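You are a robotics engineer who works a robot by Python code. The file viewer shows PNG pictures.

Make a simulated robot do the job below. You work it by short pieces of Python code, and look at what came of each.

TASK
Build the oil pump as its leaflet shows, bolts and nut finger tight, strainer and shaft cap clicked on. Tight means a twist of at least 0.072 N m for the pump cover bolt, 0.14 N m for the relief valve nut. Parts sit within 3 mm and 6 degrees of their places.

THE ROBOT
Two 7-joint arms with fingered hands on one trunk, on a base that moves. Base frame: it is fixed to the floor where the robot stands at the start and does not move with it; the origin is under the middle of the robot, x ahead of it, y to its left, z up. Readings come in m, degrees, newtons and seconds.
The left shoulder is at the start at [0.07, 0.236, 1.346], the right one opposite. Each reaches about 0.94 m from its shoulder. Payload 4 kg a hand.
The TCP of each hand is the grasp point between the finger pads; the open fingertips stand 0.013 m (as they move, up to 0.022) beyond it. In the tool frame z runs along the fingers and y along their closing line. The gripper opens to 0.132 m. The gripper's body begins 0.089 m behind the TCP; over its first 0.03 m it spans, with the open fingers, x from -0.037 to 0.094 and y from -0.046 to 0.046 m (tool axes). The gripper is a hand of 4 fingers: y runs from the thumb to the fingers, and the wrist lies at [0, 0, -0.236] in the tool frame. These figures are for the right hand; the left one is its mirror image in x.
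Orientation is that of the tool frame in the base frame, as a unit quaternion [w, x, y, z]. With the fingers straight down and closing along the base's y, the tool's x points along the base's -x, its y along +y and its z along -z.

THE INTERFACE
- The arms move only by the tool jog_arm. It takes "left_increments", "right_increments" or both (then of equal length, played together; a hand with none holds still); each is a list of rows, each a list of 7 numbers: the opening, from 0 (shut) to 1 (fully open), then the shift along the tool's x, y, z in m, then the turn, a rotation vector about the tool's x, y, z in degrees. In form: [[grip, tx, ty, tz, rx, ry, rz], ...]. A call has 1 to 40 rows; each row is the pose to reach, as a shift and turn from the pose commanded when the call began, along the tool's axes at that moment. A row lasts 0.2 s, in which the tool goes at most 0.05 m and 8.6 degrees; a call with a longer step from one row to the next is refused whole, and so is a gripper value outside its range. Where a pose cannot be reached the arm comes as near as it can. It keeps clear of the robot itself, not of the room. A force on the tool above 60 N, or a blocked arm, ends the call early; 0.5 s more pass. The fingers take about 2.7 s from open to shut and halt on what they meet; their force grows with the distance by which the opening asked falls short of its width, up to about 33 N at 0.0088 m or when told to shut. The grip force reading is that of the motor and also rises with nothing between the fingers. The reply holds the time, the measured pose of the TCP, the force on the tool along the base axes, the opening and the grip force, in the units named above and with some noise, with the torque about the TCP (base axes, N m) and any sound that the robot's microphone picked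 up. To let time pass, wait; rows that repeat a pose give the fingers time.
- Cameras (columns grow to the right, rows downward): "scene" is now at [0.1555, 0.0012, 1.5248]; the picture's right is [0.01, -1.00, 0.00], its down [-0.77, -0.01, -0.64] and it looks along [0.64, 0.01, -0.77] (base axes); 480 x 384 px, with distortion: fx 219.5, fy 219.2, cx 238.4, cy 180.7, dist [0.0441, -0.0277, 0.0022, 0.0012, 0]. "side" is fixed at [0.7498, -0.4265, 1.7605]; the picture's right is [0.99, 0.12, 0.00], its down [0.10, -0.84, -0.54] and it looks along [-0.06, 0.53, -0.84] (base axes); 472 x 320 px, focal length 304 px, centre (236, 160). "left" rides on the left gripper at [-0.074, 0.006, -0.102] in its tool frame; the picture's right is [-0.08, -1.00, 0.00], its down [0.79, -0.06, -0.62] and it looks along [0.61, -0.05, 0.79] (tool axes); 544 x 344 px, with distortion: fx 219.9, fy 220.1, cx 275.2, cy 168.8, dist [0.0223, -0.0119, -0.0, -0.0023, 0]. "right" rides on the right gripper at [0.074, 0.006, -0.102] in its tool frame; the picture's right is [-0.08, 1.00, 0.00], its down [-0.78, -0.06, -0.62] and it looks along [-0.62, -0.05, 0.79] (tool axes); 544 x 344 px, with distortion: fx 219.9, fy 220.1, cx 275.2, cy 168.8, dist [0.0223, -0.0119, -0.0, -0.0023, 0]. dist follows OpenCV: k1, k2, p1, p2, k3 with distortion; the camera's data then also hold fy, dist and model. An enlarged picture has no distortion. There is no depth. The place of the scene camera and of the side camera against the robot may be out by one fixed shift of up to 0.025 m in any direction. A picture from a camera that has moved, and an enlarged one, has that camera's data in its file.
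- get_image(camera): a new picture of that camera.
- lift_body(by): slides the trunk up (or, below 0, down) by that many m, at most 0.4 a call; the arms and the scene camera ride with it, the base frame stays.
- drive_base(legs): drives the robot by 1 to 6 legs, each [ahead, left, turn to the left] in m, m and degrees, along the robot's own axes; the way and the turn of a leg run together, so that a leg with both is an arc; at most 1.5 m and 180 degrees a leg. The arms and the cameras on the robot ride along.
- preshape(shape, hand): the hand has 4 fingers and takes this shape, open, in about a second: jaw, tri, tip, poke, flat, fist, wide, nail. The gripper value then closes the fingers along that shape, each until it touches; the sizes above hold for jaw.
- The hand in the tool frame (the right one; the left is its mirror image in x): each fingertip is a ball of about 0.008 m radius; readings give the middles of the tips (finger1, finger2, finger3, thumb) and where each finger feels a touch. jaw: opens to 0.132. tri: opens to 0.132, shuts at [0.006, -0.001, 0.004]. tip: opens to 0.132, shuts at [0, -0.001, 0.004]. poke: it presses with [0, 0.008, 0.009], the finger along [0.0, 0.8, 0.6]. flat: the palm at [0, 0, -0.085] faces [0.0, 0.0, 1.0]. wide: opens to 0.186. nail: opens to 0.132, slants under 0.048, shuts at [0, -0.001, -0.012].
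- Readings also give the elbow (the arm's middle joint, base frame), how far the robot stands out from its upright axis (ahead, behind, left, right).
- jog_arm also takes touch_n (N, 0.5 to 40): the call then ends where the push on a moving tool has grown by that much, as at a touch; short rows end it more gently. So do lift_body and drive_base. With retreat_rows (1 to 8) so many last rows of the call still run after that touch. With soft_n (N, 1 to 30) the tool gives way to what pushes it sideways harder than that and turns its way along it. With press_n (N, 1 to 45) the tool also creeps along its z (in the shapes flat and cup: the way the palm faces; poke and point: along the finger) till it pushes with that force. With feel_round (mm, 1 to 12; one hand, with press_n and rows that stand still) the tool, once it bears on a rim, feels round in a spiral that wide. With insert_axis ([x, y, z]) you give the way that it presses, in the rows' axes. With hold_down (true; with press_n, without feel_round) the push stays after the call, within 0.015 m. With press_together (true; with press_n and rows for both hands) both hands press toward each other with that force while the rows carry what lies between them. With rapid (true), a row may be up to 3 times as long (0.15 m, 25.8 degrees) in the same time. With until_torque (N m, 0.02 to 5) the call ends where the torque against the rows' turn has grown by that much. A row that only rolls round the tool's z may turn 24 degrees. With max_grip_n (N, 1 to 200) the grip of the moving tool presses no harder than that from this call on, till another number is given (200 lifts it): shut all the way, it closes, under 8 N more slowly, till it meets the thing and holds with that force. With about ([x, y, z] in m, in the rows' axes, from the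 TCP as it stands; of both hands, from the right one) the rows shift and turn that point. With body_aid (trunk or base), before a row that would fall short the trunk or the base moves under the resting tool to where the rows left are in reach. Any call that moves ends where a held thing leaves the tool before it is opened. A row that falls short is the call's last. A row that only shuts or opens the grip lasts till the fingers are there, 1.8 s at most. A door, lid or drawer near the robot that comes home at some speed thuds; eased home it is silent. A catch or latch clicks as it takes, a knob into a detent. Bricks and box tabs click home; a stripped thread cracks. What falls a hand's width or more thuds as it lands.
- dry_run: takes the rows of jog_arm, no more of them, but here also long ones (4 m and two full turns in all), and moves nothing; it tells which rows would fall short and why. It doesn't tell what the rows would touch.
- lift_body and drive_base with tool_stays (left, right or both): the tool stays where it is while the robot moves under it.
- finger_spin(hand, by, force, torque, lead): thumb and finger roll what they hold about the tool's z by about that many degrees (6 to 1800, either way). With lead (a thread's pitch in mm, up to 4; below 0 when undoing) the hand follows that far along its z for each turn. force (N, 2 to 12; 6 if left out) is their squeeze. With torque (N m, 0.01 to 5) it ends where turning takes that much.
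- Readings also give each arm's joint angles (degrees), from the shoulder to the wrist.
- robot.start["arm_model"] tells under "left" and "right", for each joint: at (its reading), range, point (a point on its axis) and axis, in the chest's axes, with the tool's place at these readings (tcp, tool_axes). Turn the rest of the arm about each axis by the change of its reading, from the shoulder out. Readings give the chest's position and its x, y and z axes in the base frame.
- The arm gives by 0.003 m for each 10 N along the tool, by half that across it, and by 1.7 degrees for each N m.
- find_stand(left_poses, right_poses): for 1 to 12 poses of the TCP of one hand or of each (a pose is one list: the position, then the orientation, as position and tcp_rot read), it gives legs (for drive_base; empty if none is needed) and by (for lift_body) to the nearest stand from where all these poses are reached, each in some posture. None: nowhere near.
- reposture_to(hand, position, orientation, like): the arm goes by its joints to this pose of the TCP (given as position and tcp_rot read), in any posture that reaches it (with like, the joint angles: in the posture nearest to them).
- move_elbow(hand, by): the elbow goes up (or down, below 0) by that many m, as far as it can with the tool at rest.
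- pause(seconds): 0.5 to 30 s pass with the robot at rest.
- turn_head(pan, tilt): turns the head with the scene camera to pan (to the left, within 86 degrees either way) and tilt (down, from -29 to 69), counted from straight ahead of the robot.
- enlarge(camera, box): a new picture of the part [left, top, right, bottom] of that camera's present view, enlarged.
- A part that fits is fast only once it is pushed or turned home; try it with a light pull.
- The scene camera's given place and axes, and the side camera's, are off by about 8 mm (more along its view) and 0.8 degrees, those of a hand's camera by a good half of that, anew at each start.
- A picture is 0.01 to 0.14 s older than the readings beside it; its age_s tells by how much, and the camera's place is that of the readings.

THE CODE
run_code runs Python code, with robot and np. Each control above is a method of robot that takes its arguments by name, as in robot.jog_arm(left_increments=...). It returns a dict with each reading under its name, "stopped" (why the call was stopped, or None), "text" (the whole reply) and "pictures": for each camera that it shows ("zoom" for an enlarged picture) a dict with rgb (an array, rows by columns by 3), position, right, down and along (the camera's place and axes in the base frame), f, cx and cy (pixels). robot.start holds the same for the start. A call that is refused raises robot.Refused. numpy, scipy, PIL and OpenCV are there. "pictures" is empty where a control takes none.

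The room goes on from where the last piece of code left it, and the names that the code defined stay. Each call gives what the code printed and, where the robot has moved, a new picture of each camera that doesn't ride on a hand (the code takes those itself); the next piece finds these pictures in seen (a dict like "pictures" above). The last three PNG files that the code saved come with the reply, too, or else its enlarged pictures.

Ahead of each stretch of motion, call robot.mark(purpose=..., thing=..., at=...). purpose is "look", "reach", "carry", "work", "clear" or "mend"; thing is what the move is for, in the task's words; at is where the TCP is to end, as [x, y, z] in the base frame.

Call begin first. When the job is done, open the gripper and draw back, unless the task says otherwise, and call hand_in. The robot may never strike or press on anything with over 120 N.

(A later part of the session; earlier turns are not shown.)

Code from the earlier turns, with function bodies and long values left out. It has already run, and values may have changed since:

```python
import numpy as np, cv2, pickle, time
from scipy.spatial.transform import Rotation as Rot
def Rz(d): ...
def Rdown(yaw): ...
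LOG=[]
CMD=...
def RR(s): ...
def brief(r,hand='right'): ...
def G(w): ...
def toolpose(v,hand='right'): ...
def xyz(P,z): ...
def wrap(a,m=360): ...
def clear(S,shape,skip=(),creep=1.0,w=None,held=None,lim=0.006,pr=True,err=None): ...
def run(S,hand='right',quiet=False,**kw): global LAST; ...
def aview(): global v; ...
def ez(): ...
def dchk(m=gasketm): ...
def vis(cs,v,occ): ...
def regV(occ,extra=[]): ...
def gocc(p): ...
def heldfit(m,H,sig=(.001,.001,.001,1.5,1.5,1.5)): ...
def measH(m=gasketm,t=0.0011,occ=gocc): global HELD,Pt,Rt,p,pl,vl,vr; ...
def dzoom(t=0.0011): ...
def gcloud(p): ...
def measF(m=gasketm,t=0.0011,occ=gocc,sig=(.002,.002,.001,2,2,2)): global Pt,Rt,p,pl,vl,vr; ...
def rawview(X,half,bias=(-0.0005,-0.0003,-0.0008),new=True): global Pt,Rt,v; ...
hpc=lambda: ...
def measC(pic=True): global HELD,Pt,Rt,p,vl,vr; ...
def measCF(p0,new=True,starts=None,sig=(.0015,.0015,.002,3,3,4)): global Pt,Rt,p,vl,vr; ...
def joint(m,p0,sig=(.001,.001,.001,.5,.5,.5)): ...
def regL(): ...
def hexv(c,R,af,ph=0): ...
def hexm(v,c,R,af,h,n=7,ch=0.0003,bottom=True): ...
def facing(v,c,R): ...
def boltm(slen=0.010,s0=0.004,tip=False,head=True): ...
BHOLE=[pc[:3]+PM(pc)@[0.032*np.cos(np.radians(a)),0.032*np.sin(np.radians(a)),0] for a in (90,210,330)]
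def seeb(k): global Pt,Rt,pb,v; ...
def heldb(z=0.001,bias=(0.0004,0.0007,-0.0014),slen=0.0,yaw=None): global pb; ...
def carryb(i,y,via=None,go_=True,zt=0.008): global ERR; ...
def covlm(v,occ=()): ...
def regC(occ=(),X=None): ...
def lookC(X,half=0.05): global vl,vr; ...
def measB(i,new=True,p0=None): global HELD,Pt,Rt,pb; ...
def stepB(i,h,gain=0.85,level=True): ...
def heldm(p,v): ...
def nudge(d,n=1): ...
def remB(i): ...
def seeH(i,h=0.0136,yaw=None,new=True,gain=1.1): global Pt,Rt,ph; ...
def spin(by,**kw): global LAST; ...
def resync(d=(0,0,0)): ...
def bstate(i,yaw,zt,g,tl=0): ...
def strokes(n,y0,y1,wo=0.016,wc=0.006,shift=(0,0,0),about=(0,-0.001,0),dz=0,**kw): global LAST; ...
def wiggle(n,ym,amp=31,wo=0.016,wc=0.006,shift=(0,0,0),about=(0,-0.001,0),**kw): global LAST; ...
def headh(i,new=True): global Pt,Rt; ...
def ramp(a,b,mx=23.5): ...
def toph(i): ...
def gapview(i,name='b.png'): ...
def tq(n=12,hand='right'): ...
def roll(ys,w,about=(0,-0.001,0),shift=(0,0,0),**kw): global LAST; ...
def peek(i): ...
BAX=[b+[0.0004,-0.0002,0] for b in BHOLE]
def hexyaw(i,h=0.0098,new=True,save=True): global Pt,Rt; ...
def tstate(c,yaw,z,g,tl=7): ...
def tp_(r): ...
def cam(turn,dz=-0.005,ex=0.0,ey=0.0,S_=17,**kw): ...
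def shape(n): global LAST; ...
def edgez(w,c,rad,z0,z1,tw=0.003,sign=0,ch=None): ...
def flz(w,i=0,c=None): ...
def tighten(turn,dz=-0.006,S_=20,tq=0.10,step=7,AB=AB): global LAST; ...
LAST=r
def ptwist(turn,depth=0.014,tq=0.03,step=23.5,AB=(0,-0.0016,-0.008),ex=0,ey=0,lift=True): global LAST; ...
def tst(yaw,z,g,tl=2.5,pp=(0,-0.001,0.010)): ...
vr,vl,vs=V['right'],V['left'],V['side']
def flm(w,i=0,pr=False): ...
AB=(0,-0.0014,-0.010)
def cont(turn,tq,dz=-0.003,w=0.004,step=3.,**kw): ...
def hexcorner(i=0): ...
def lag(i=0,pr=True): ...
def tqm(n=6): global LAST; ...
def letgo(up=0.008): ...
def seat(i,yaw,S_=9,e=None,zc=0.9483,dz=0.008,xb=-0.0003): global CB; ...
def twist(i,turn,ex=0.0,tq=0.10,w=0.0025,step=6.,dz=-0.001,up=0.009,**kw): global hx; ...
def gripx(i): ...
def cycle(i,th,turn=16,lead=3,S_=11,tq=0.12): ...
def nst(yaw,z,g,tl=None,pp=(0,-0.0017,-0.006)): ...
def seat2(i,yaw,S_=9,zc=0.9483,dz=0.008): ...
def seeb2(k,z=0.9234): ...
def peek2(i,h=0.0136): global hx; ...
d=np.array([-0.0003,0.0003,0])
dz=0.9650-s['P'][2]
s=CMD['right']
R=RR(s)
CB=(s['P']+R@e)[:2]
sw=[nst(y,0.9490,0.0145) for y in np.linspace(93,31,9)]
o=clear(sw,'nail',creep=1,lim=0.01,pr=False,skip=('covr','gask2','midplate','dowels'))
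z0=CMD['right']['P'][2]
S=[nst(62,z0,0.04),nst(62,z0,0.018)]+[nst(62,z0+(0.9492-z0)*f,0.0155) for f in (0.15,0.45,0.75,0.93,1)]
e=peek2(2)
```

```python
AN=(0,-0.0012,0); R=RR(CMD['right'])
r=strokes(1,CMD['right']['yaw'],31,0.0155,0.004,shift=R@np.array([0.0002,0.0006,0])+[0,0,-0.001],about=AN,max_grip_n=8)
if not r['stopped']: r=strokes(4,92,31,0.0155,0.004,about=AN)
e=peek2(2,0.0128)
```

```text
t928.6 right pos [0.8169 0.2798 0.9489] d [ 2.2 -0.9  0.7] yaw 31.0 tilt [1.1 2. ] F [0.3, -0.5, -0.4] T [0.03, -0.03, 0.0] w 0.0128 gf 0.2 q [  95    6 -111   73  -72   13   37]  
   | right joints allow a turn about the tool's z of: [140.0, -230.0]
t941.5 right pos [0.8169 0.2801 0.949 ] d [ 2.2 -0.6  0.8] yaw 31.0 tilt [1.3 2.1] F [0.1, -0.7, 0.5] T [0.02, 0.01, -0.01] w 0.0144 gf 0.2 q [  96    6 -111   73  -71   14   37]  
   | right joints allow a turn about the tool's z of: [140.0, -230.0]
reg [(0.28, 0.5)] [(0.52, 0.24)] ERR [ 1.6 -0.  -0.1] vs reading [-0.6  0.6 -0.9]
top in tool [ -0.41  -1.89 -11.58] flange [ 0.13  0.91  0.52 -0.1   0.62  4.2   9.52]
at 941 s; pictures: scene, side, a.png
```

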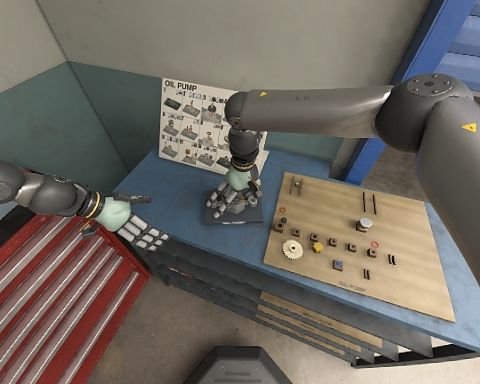

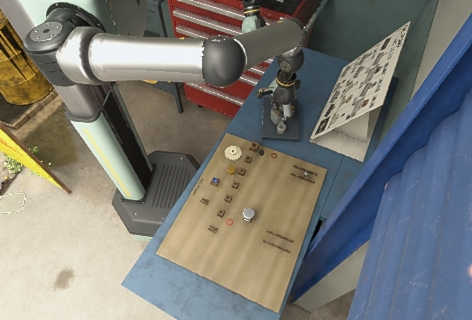

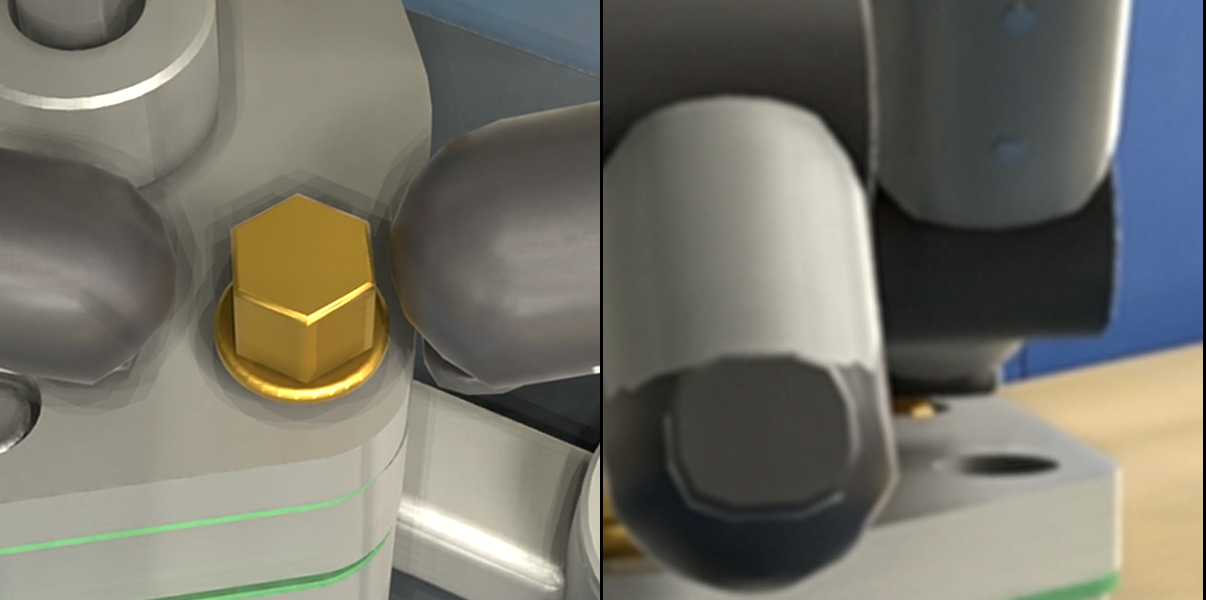

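```python
def strokes2(n,y0,y1,wo=0.0155,wc=0.004,shift=(0,0,0),about=AN,**kw):
    global LAST
    s=CMD['right']; ys=s['yaw']; R0=RR(s); t=list(R0.T@np.asarray(shift,float)); rows=[]
    if np.linalg.norm(shift)>0: y=ys+np.clip(y0-ys,-8,8); rows+=[[G(wo),*t,0,0,ys-y]]
    else: y=ys
    if abs(y-y0)>0.5: rows+=[[G(wo),*t,0,0,ys-a] for a in ramp(y,y0)]
    for k in range(n):
        rows+=[[G(wc),*t,0,0,ys-y0]]+[[G(wc),*t,0,0,ys-a] for a in ramp(y0,y1)]+[[G(wo),*t,0,0,ys-y1]]+[[G(wo),*t,0,0,ys-a] for a in ramp(y1,y0)]
    r=robot.jog_arm(right_increments=[[float(x) for x in q] for q in rows],about=list(about),**kw); LAST=r
    c=s['P']+R0@about+R0@t
    if r['stopped']: print('STOPPED'); resync()
    else:
        Rn=R0@Rz(ys-y0); CMD['right']=dict(P=c-Rn@about,yaw=y0,tilt=np.degrees(Rot.from_matrix(Rn@Rdown(y0).T).as_rotvec()),g=G(wo))
    LOG.append(('right',dict(CMD['right']),r)); brief(r); return r
r=strokes2(4,92,31,shift=RR(CMD['right'])@np.array([0,-0.0004,0])+[0,0,-0.0007]); e=peek2(2,0.0122)
if not r['stopped']: r=strokes2(5,92,31); e=peek2(2,0.0114)
```

```text
t954.6 right pos [0.8175 0.2767 0.9497] d [ 3.2 -2.6  2.2] yaw 92.1 tilt [1.3 2.3] F [0.1, -0.1, 0.7] T [0.03, 0.01, -0.01] w 0.0143 gf 0.0 q [ 101    4 -121   76  -62   20  -18]  
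   | right joints allow a turn about the tool's z of: [200.0, -170.0]
reg [(0.13, 0.64)] [(0.65, 0.22)] ERR [ 4.1 -2.3  1.3] vs reading [ 1.   0.3 -0.9]
top in tool [ -2.27   0.69 -10.1 ] flange [ 3.17  3.2   3.19 -0.14  3.33 -0.28 12.48]
t970.1 right pos [0.8183 0.2785 0.9491] d [ 4.  -0.8  1.6] yaw 92.2 tilt [1.5 2.2] F [0.2, 0.0, -0.4] T [0.02, -0.01, 0.01] w 0.0153 gf 0.0 q [ 101    4 -121   76  -62   20  -19]  
   | right joints allow a turn about the tool's z of: [200.0, -170.0]
reg [(0.24, 0.51)] [(0.58, 0.34)] ERR [ 2.4 -0.8  0.3] vs reading [-1.6  0.  -1.3]
top in tool [ -0.7   -0.96 -10.45] flange [ 2.37  2.31  2.34 -0.16  2.5  -0.28 12.4 ]
at 970 s; pictures: scene, side, a.png
```

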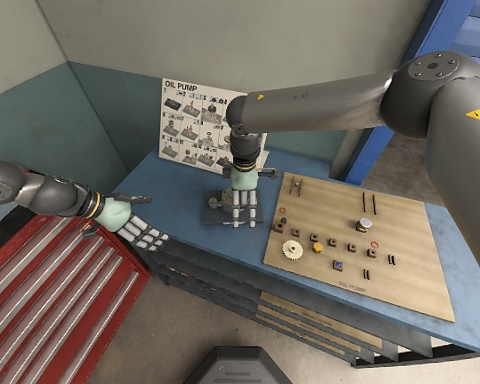

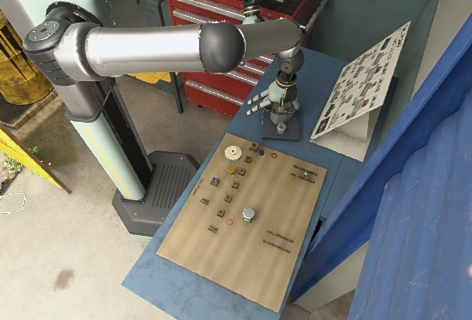

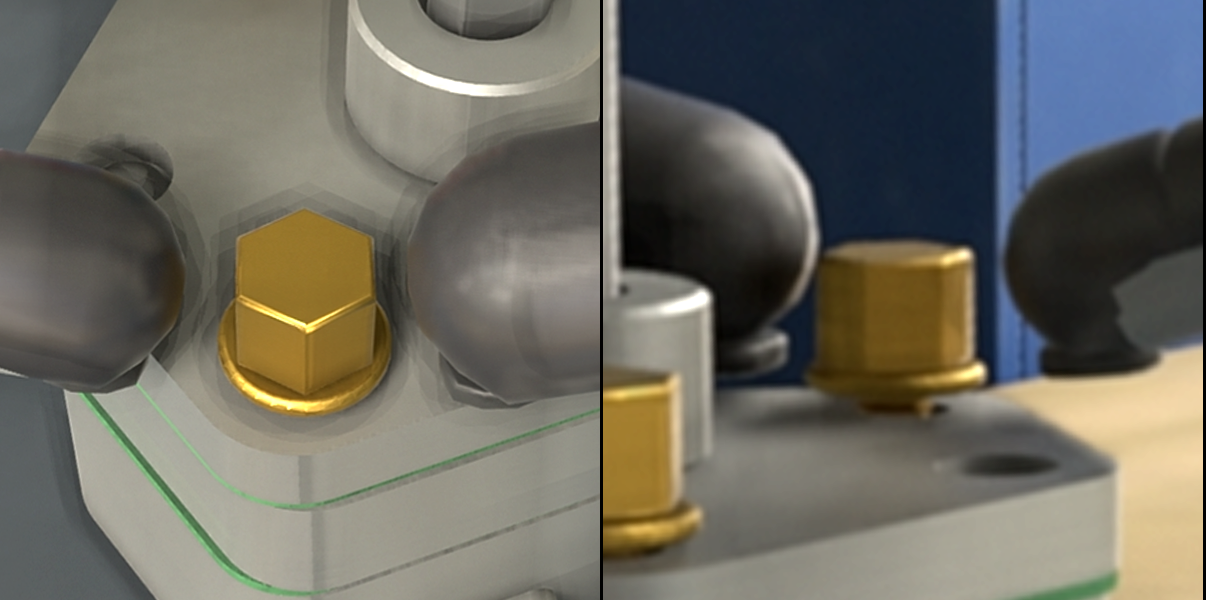

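```python
r=strokes2(4,92,31,shift=RR(CMD['right'])@np.array([-0.0005,0,0])+[0,0,-0.0015]); e=peek2(2,0.0108)
if not r['stopped']: r=strokes2(4,92,31); e=peek2(2,0.0101)
```

```text
t982.8 right pos [0.8159 0.278  0.9468] d [ 1.6 -1.8  0.8] yaw 92.2 tilt [1.3 2.4] F [-0.7, -0.3, 0.5] T [0.01, 0.01, 0.02] w 0.0146 gf 0.0 q [ 100    4 -121   75  -62   20  -19]  
   | right joints allow a turn about the tool's z of: [200.0, -170.0]
reg [(0.27, 0.52)] [(0.57, 0.37)] ERR [ 1.5 -0.9 -0.2] vs reading [-0.1  0.8 -1. ]
top in tool [ -0.34  -1.76 -11.89] flange [ 1.69  1.82  1.76 -0.14  1.9  -0.32 12.16]
t995.1 right pos [0.817  0.2788 0.9488] d [ 2.7 -1.   2.8] yaw 92.0 tilt [1.5 2.2] F [0.1, -0.6, -0.4] T [0.01, 0.0, -0.03] w 0.0148 gf 0.1 q [ 101    4 -122   76  -61   21  -18]  
   | right joints allow a turn about the tool's z of: [200.0, -170.0]
reg [(0.26, 0.65)] [(0.59, 0.38)] ERR [ 2.4 -0.8  0.9] vs reading [-0.3  0.1 -1.9]
top in tool [ -0.24  -1.   -10.02] flange [ 0.97  1.28  1.12 -0.14  1.26 -0.32 12.24]
at 995 s; pictures: scene, side, a.png
```

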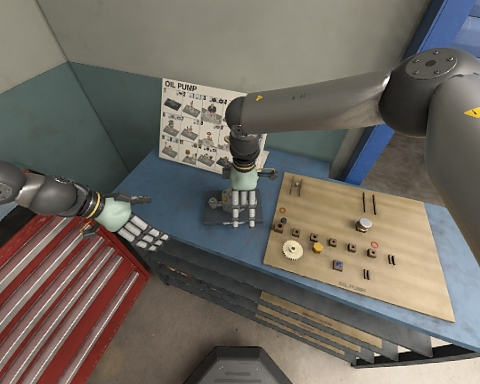

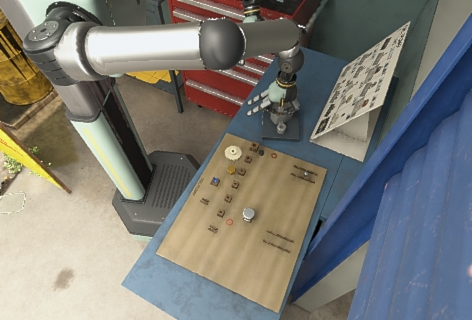

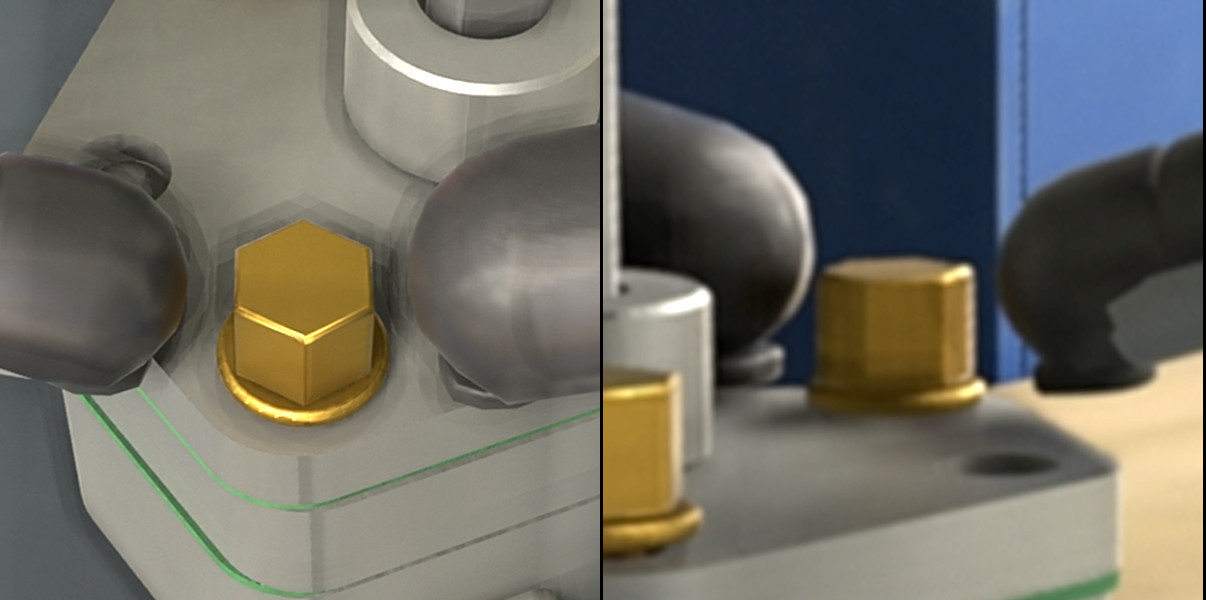

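```python
r=strokes2(2,92,31,shift=[0,0,-0.0006]); e=peek2(2,0.0098)
def stroke1(y1,tq=0.05,wo=0.0155,wc=0.004,step=12.5):
    y0=CMD['right']['yaw']; ys=[y0]+ramp(y0,y1,step)+[y1]
    return roll(ys,[wc]*(len(ys)-1)+[wo],about=AN,until_torque=tq)
def back(y0,wo=0.0155,shift=(0,0,0)):
    ys=ramp(CMD['right']['yaw'],y0)
    if np.linalg.norm(shift)>0: y=CMD['right']['yaw']+np.clip(y0-CMD['right']['yaw'],-8,8); ys=[y]+(ramp(y,y0) if abs(y-y0)>0.5 else [])
    return roll(ys,wo,about=AN,shift=shift)
r=stroke1(31); hx=hexyaw(2,0.0098)
```

```text
t1001.3 right pos [0.8173 0.2794 0.9494] d [ 3.  -0.4  4. ] yaw 92.2 tilt [1.5 2.2] F [0.3, -0.3, 0.0] T [0.01, 0.0, -0.02] w 0.0156 gf 0.2 q [ 101    4 -121   76  -62   20  -19]  
   | right joints allow a turn about the tool's z of: [200.0, -170.0]
reg [(0.26, 0.37)] [(0.6, 0.39)] ERR [3.  0.5 0.6] vs reading [-0.   0.9 -3.4]
top in tool [  1.07  -0.32 -10.65] flange [ 0.68  0.94  0.81 -0.13  0.94 -0.32 12.16]
t1004.0 right pos [0.8179 0.2803 0.9479] d [ 3.  -0.6  2.5] yaw 31.1 tilt [1.3 1.9] F [0.2, 0.1, 0.3] T [0.01, -0.02, 0.0] w 0.014 gf 0.0 q [  94    6 -110   72  -72   12   36]  
   | right joints allow a turn about the tool's z of: [140.0, -230.0]
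hex 9.5 vs pads 8 [(0.59, 0.49)] top in tool [ -1.25  -2.17 -10.31]
at 1004 s; pictures: scene, side, a.png
```

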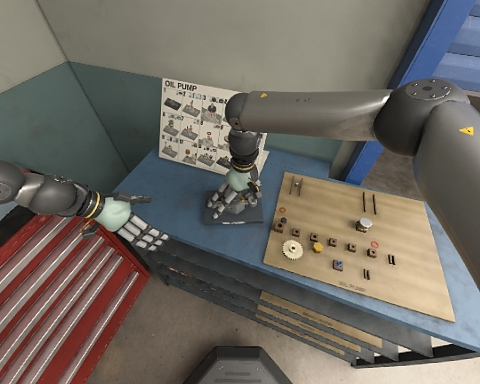

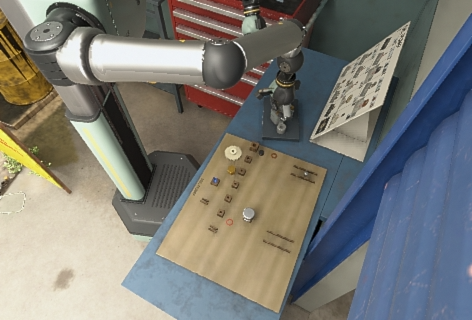

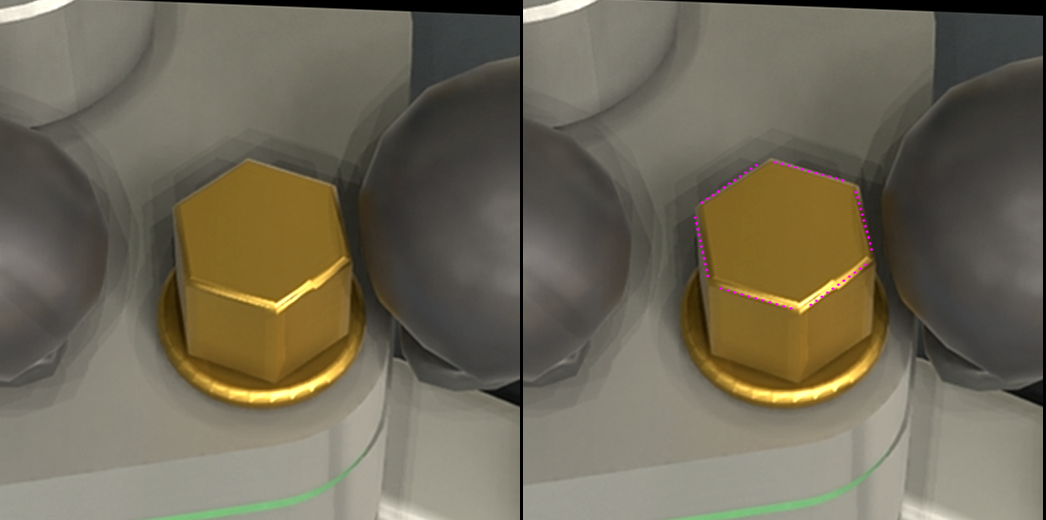

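```python
r=back(98,shift=RR(CMD['right'])@np.array([-0.0003,-0.0004,0])); e=peek2(2,0.0096); r=stroke1(37); print(r['stopped'])
if not r['stopped']: hx=hexyaw(2,0.0096)
```

```text
t1005.2 right pos [0.8184 0.2781 0.9458] d [ 3.6 -1.4  0.4] yaw 98.1 tilt [1.2 2.1] F [-0.3, 0.6, 0.4] T [0.03, 0.01, 0.01] w 0.015 gf 0.1 q [ 101    3 -123   76  -60   20  -24]  
   | right joints allow a turn about the tool's z of: [210.0, -160.0]
reg [(0.15, 0.52)] [(0.6, 0.3)] ERR [ 2.6 -0.6 -0.5] vs reading [-1.   0.8 -0.9]
top in tool [ -0.35  -0.29 -11.48] flange [ 0.63  0.82  0.72 -0.11  0.83 -0.14 12.12]
t1008.1 right pos [0.8171 0.28   0.9459] d [ 1.8 -0.6  0.5] yaw 37.0 tilt [1.2 2. ] F [0.0, -1.0, 0.0] T [0.03, 0.0, -0.02] w 0.0152 gf 0.0 q [  95    6 -111   73  -71   13   31]  
   | right joints allow a turn about the tool's z of: [150.0, -220.0]
None
hex 35.0 vs pads 28 [(0.64, 0.43)] top in tool [  0.86  -1.17 -12.05]
at 1008 s; pictures: scene, side, a.png
```

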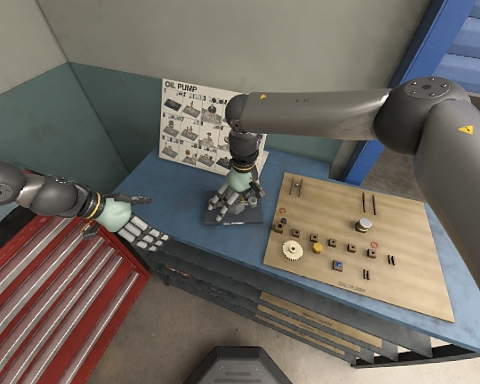

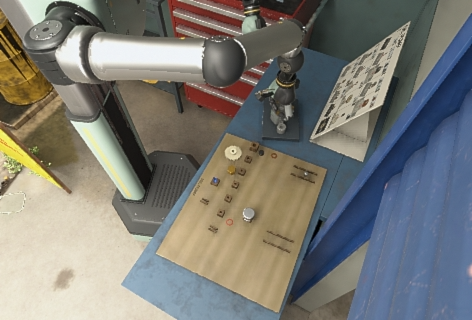

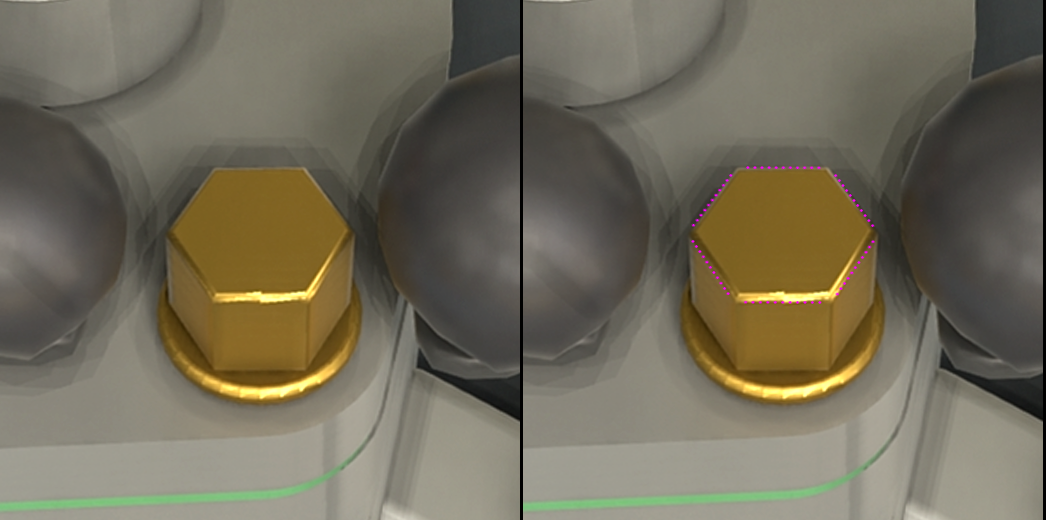

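```python
ZCB=0.9470
def seat(i,yaw,S_=9.5,e=None,dz=0.008,xb=-0.0002):
    global CB
    zc=ZCB
    if e is not None:
        s=CMD['right']; R=RR(s); CB=(s['P']+R@np.array([0,-0.0017,-0.006]))[:2]+(R[:,0]*(e[0]-xb)*0.7+R[:,1]*(e[1]+0.0015)*0.6)[:2]
    y0=CMD['right']['yaw']; n=int(np.ceil(abs(yaw-y0)/8.3)); z0=CMD['right']['P'][2]
    S=[nst(y0+(yaw-y0)*f,z0+(zc-z0)*f,0.015) for f in np.linspace(0,1,n+1)[1:]]
    S+=[nst(yaw,z,g) for z,g in ((zc,0.008),(zc-0.0003,0.004),(zc-0.001,0.004),(zc-dz*0.45,0.004),(zc-dz*0.8,0.004),(zc-dz,0.004),(zc-dz,0.004))]
    r=run(S,max_grip_n=S_); tp_(r); lookC(BHOLE[i]+[0,0,0.012],0.045); regC(); lag(i); Pt,Rt=toolpose(vr); r['e']=(BAX[i]+[0,0,0.0096]-Pt)@Rt; print('top in tool',np.round(r['e']*1000,2)); return r
def twist(i,turn,ex=0.0,tq=0.15,w=0.001,step=5.,dz=-0.001,up=0.009,**kw):
    global hx
    y=CMD['right']['yaw']; n=int(np.ceil(turn/step)); ys=[y-1]+list(y-np.linspace(1,turn,n+1)[1:]); R=RR(CMD['right']); h0=hx[0]
    r=roll(ys+[ys[-1]],[w]*len(ys)+[0.015],about=AB,shift=R[:,0]*ex+[0,0,dz],until_torque=tq,max_grip_n=10,**kw)
    if r['stopped']:
        CMD['right']['P'][2]=r['right_position'][2]-0.0005; letgo(ZCB+0.0007-CMD['right']['P'][2])
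    else:
        s=CMD['right']; run([dict(s,P=s['P']+[0,0,up*f]) for f in (0.55,1)],quiet=True)
    hx=hexyaw(i,h=0.0096); print('advance %.1f'%wrap(h0-hx[0]-15,60).__add__(15)); return r
r=seat(2,65,e=hx[1])
```

```text
t1012.0 right pos [0.8159 0.2782 0.9423] d [ 1.9 -1.5  3.3] yaw 64.9 tilt [1.  2.3] F [0.6, -0.2, 5.5] T [0.01, 0.07, 0.02] w 0.0049 gf 6.7 q [  97    5 -116   73  -67   16    5]  
   | right_touch: [-, [-0.0003, 0.0035, -0.0131], -, [-0.0002, -0.0067, -0.0118]]
   | right joints allow a turn about the tool's z of: [170.0, -200.0]
[[-0.4, 6.7, -14.2], [0.6, -9.9, -15.6]]
reg [(0.25, 0.61)] [(0.53, 0.45)] ERR [ 1.8 -0.5  2.2] vs reading [-0.1  1.  -1.1]
top in tool [ -0.84  -1.47 -15.25]
at 1014 s; pictures: scene, side, a.png
```

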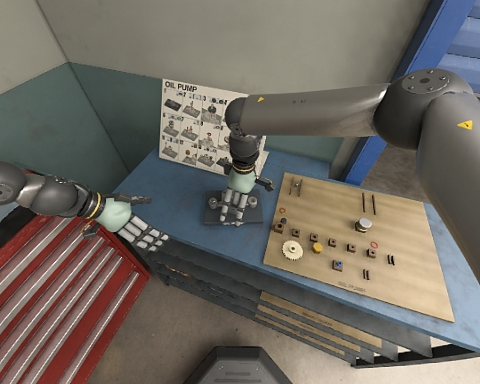

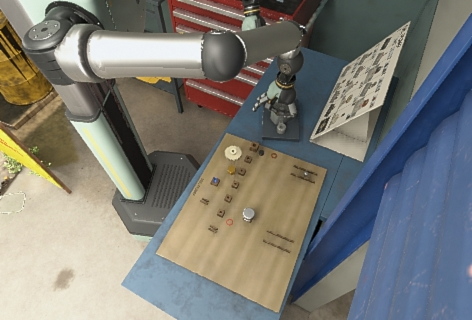

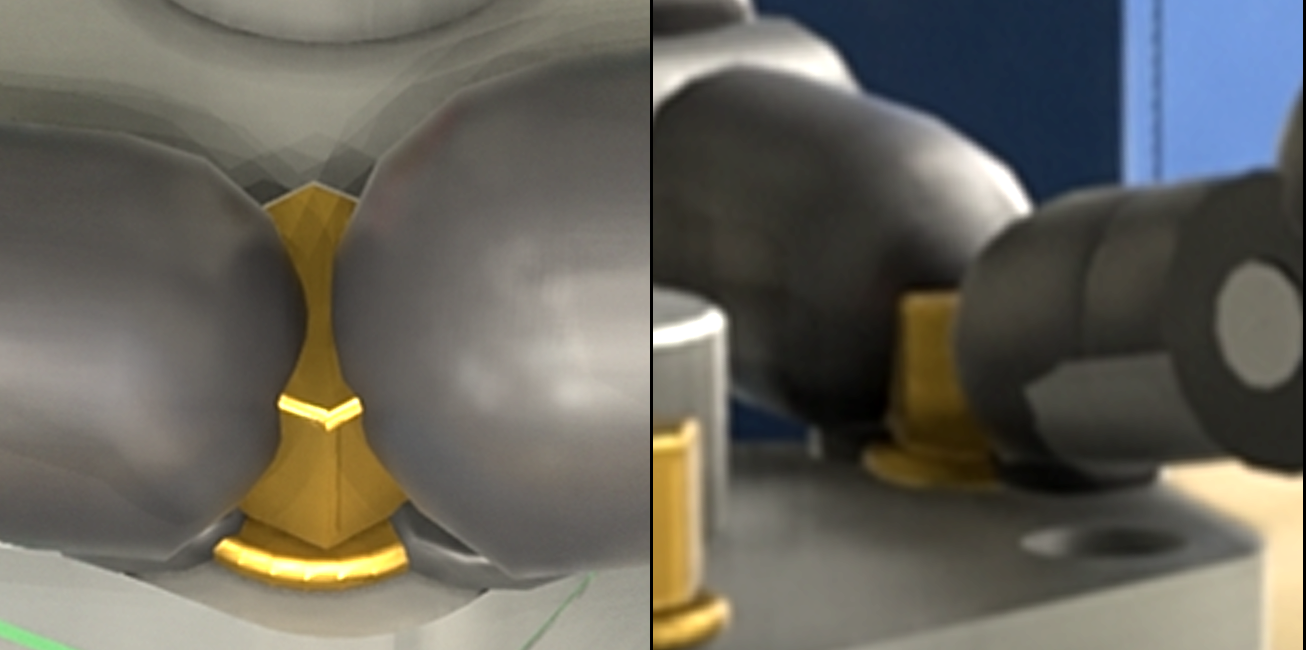

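```python
r=twist(2,28,ex=-0.0004)
```

```text
t1016.3 right pos [0.817  0.2799 0.9433] d [ 2.4 -0.6  5.3] yaw 37.0 tilt [1.4 1.9] F [0.8, -1.9, 9.5] T [0.0, -0.06, 0.01] w 0.0159 gf 0.1 q [  95    5 -112   72  -70   13   31]  
   | right joints allow a turn about the tool's z of: [150.0, -220.0]
hex 16.3 vs pads 9 [(0.73, 0.29)] top in tool [ -1.01  -2.16 -10.42]
advance 18.7
at 1017 s; pictures: scene, side, a.png
```

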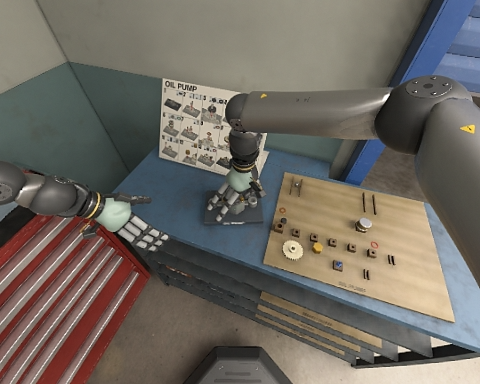

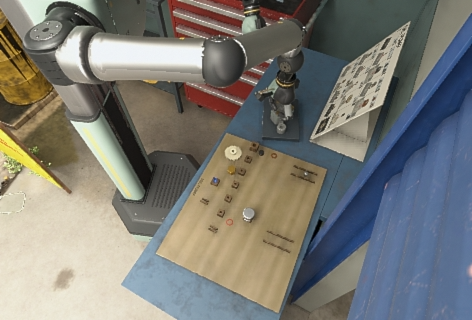

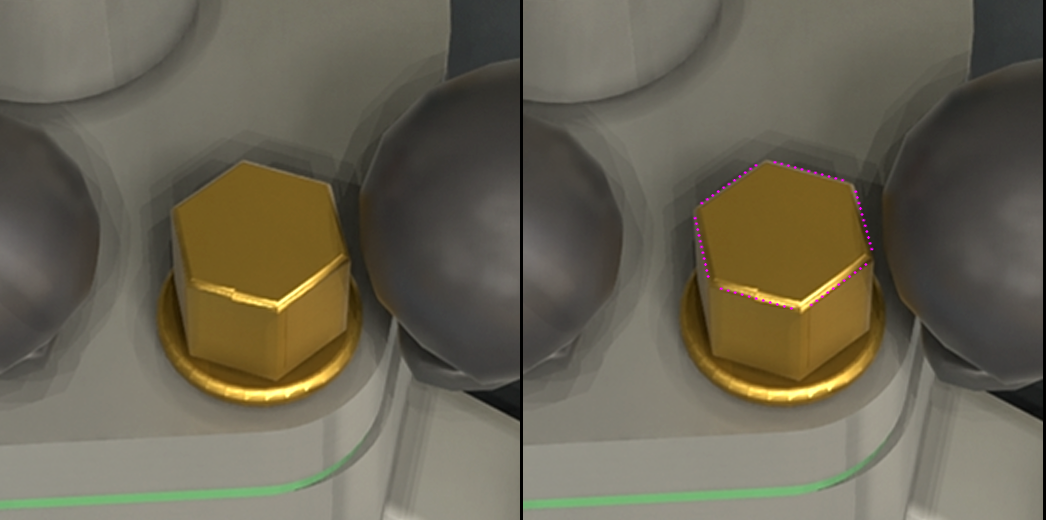

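```python
def swing(i,ys,z=0.9412,w=0.005):
    st=[dict(nst(y,z,w),P=nst(y,z,w)['P']+xyz(BAX[i][:2]-CB,0)) for y in ys]
    for s,y in zip(st,ys):
        o=clear([s],'nail',creep=1,lim=0.008,pr=False,err=np.zeros(3),skip=('covr','gask2','midplate','dowels','gask1','b'+'ABC'[i])); print(y,{k:round(d*1000,1) for k,(d,_) in o.items()})
swing(2,(46,36,28,22,16))
r=seat(2,46.5,e=hx[1])
```

```text
46 {}
36 {}
28 {('bB', 'idle'): np.float64(6.0)}
22 {('bB', 'idle'): np.float64(4.4)}
16 {('tower', 'idle'): np.float64(3.0), ('shaft', 'finger'): np.float64(6.4), ('bB', 'finger'): np.float64(6.6), ('bB', 'idle'): np.float64(4.8)}
t1020.7 right pos [0.8165 0.2803 0.9423] d [ 1.4 -0.2  3.3] yaw 46.2 tilt [1.9 1.8] F [0.2, -0.9, 7.3] T [0.02, -0.05, -0.05] w 0.0044 gf 5.1 q [  95    6 -113   73  -69   14   23]  
   | right_touch: [-, [0.0008, 0.0034, -0.0135], -, [0.0003, -0.0059, -0.0134]]
   | right joints allow a turn about the tool's z of: [160.0, -210.0]
[[0.1, 6.3, -14.2], [-0.5, -9.6, -17.0]]
reg [(0.3, 0.53)] [(0.48, 0.36)] ERR [1.7 0.4 1.5] vs reading [ 0.3  0.5 -1.8]
top in tool [  0.44  -1.48 -15.96]
at 1021 s; pictures: scene, side, a.png
```

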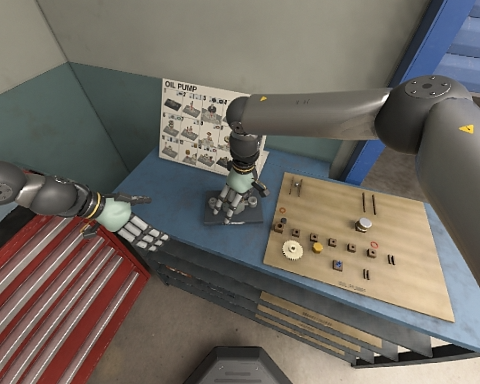

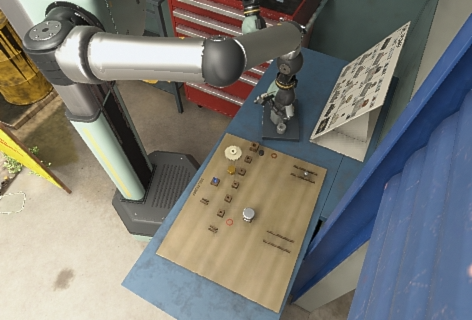

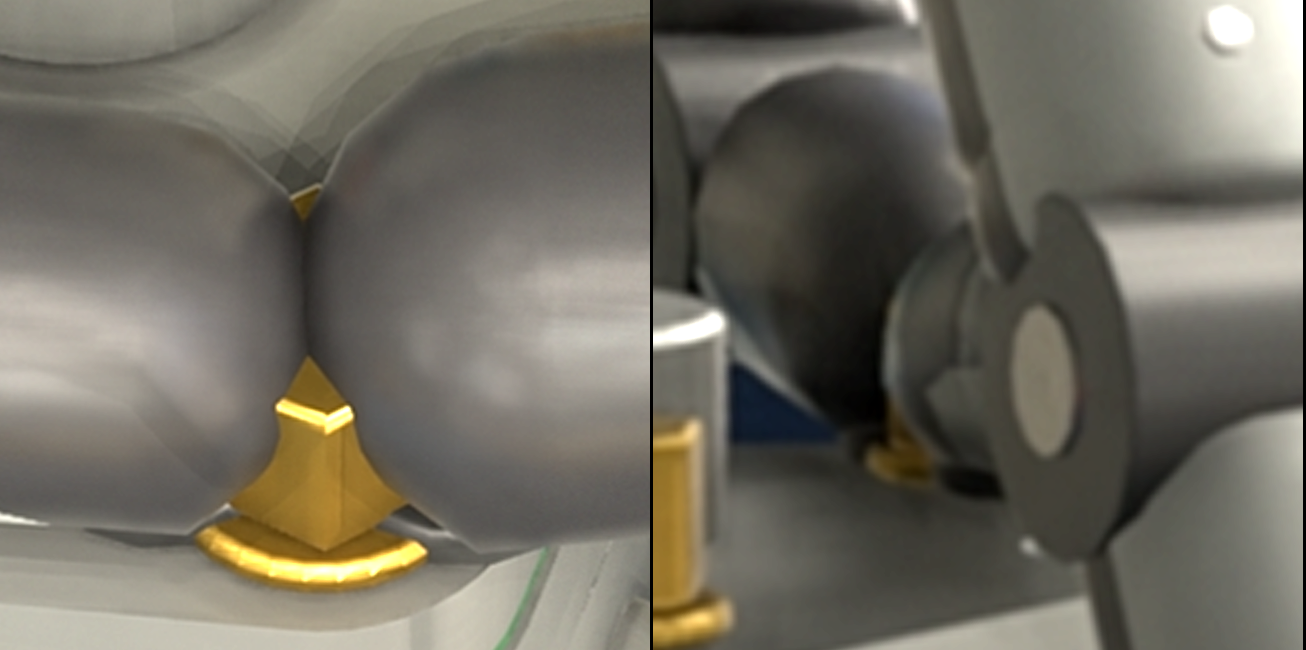

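```python
r=twist(2,22,ex=0.0002,dz=-0.0005)
```

```text
t1022.9 right pos [0.8167 0.2807 0.9426] d [1.3 0.1 4.1] yaw 24.5 tilt [2.  1.5] F [-0.3, -0.5, 5.7] T [0.05, -0.04, 0.01] w 0.0143 gf 0.1 q [  93    7 -108   72  -72   10   42]  
   | right_touch: [-, [-0.0006, 0.0131, -0.0048], -, -]
   | right joints allow a turn about the tool's z of: [130.0, -240.0]
hex 5.9 vs pads 11 [(0.83, 0.11)] top in tool [ 0.76 -1.38 -9.06]
advance 10.4
at 1024 s; pictures: scene, side, a.png
```

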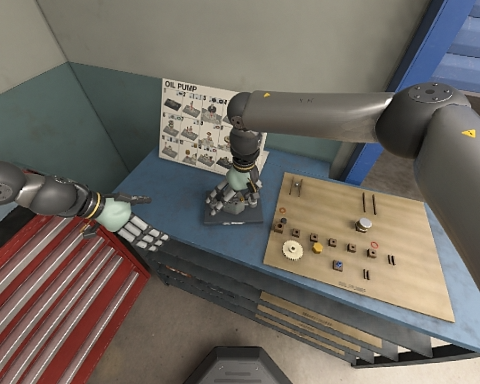

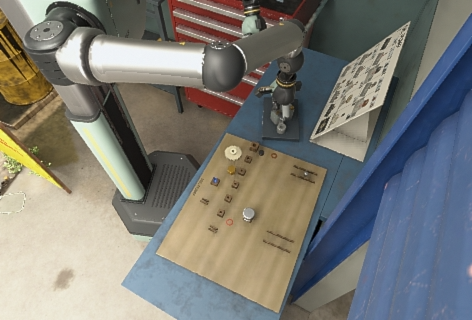

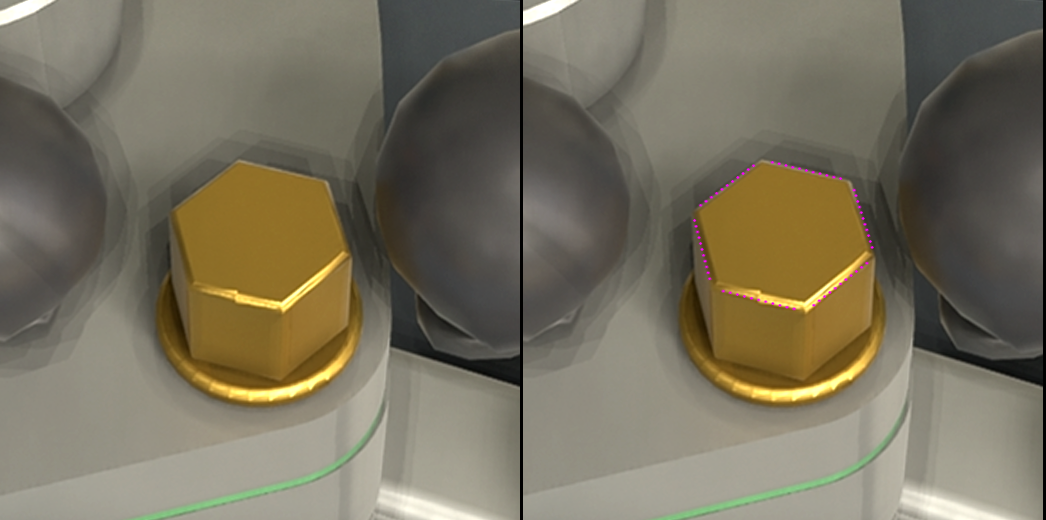

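```python
r=seat(2,96,e=hx[1]*np.array([0.3,1,1]))
```

```text
t1028.6 right pos [0.8152 0.2783 0.9452] d [ 1.1 -0.3  6.2] yaw 96.0 tilt [-0.3  2.6] F [-1.1, -0.5, 16.5] T [-0.03, 0.16, -0.01] w 0.0068 gf 6.3 q [ 100    2 -122   74  -63   20  -23]  
   | right_touch: [-, [0.0, 0.0019, -0.0118], -, [0.0001, -0.0064, -0.0138]]
   | right joints allow a turn about the tool's z of: [200.0, -160.0]
[[-0.1, 4.9, -16.8], [-0.7, -11.8, -12.7]]
reg [(0.28, 0.54)] [(0.56, 0.34)] ERR [ 0.  -0.2  4.8] vs reading [-1.1  0.1 -1.4]
top in tool [ -0.18  -3.47 -12.73]
at 1029 s; pictures: scene, side, a.png
```

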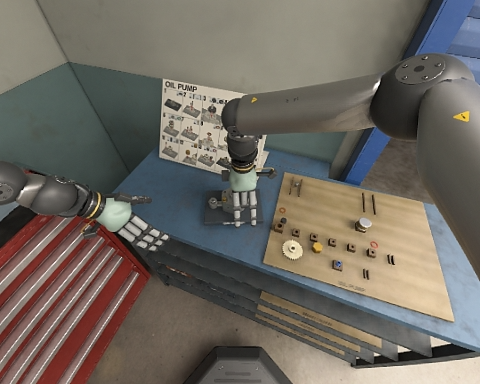

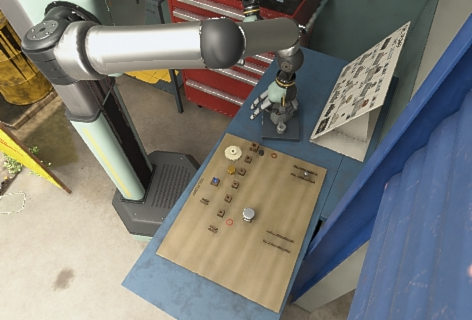

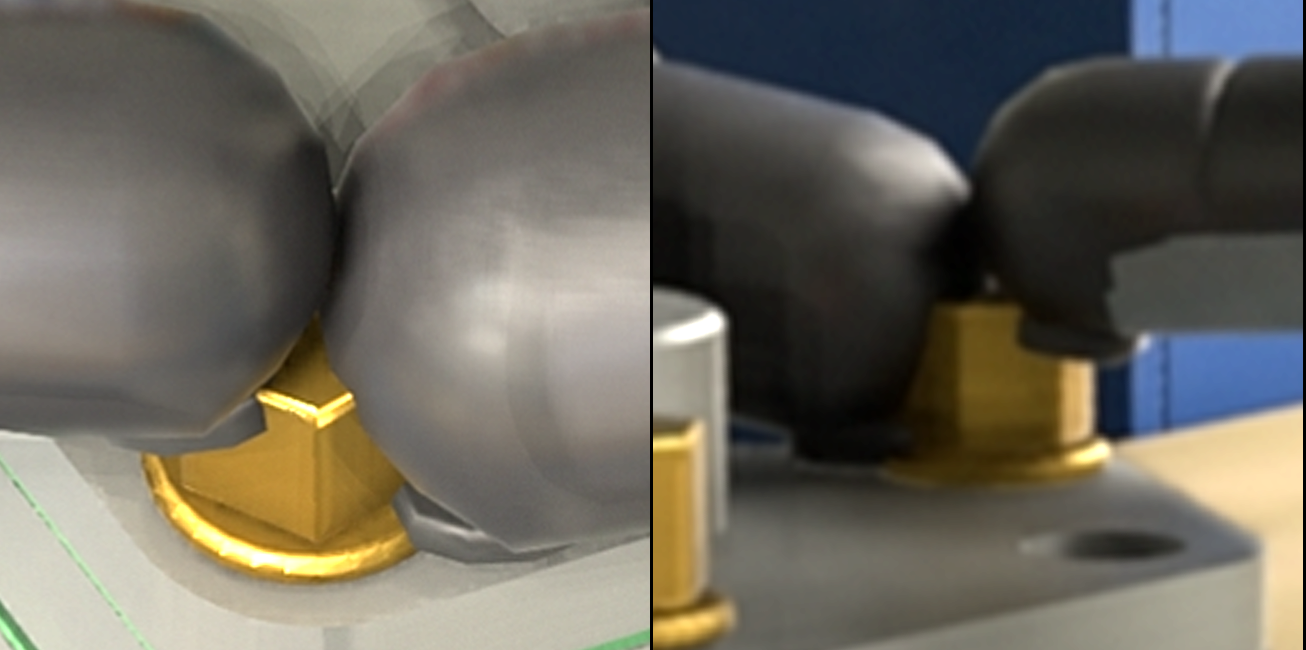

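```python
robot.mark(purpose='mend',thing='pump cover bolt 3',at=[0.818,0.279,0.947])
S=[nst(96,z,g) for z,g in ((0.9450,0.008),(0.9490,0.016),(0.9490,0.016),(0.9470,0.0155),(0.9455,0.0155))]
r=run(S); e=peek2(2,0.0096); hx=hexyaw(2,0.0096)
```

```text
t1030.0 right pos [0.8159 0.2754 0.9477] d [ 1.8 -3.2  2.2] yaw 96.1 tilt [-0.5  2.6] F [0.2, 0.5, -0.6] T [0.02, 0.01, 0.02] w 0.0159 gf 0.0 q [ 100    2 -122   74  -63   20  -23]  
   | right joints allow a turn about the tool's z of: [200.0, -160.0]
reg [(0.24, 0.58)] [(0.55, 0.33)] ERR [ 0.3 -1.5 -0.8] vs reading [-1.5  1.7 -3. ]
top in tool [ -1.48  -3.37 -11.83] flange [ 0.46  0.85  0.65 -0.08  0.73  0.74 12.28]
hex 8.4 vs pads 2 [(0.59, 0.22)] top in tool [ -3.01  -2.67 -10.33]
at 1030 s; pictures: scene, side, a.png
```

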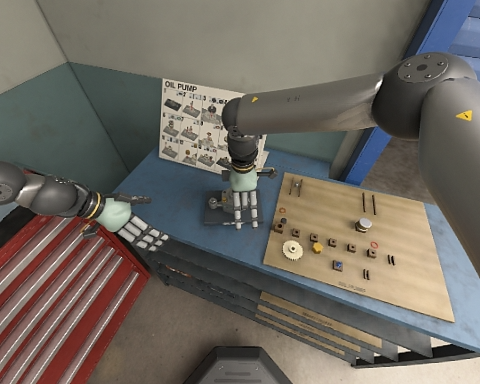

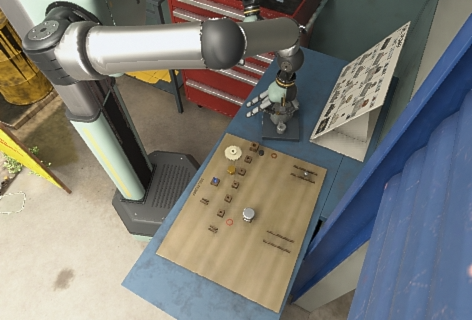

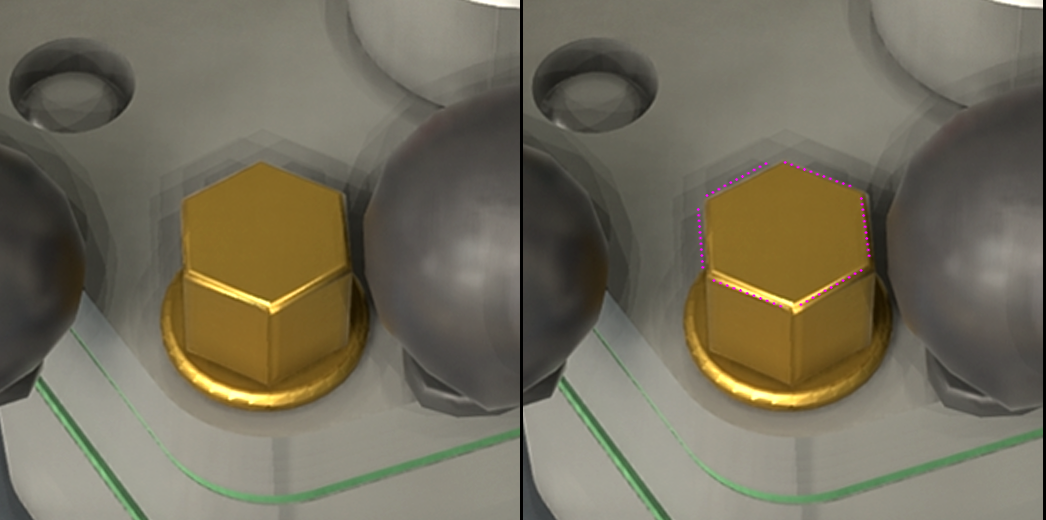

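```python
robot.mark(purpose='work',thing='pump cover bolt 3',at=[0.818,0.279,0.941])
ZCB=0.9457; r=seat(2,97,e=np.array([-0.0019,-0.0038,0]))
```

```text
t1032.9 right pos [0.815  0.2786 0.9416] d [-0.3 -1.3  3.9] yaw 96.9 tilt [-0.4  2.3] F [-3.6, -1.6, 13.5] T [0.01, -0.15, 0.02] w 0.0042 gf 1.8 q [ 100    2 -122   73  -63   20  -24]  
   | right_touch: [-, [0.0002, 0.0041, -0.009], -, [0.0009, -0.0073, -0.0114]]
   | right joints allow a turn about the tool's z of: [210.0, -160.0]
[[0.5, 7.6, -13.8], [-0.7, -9.4, -14.9]]
reg [(0.27, 0.48)] [(0.28, 0.52)] ERR [ 0.2 -0.3  2.4] vs reading [ 0.5  1.  -1.5]
top in tool [  0.95  -1.77 -16.39]
at 1033 s; pictures: scene, side, a.png
```

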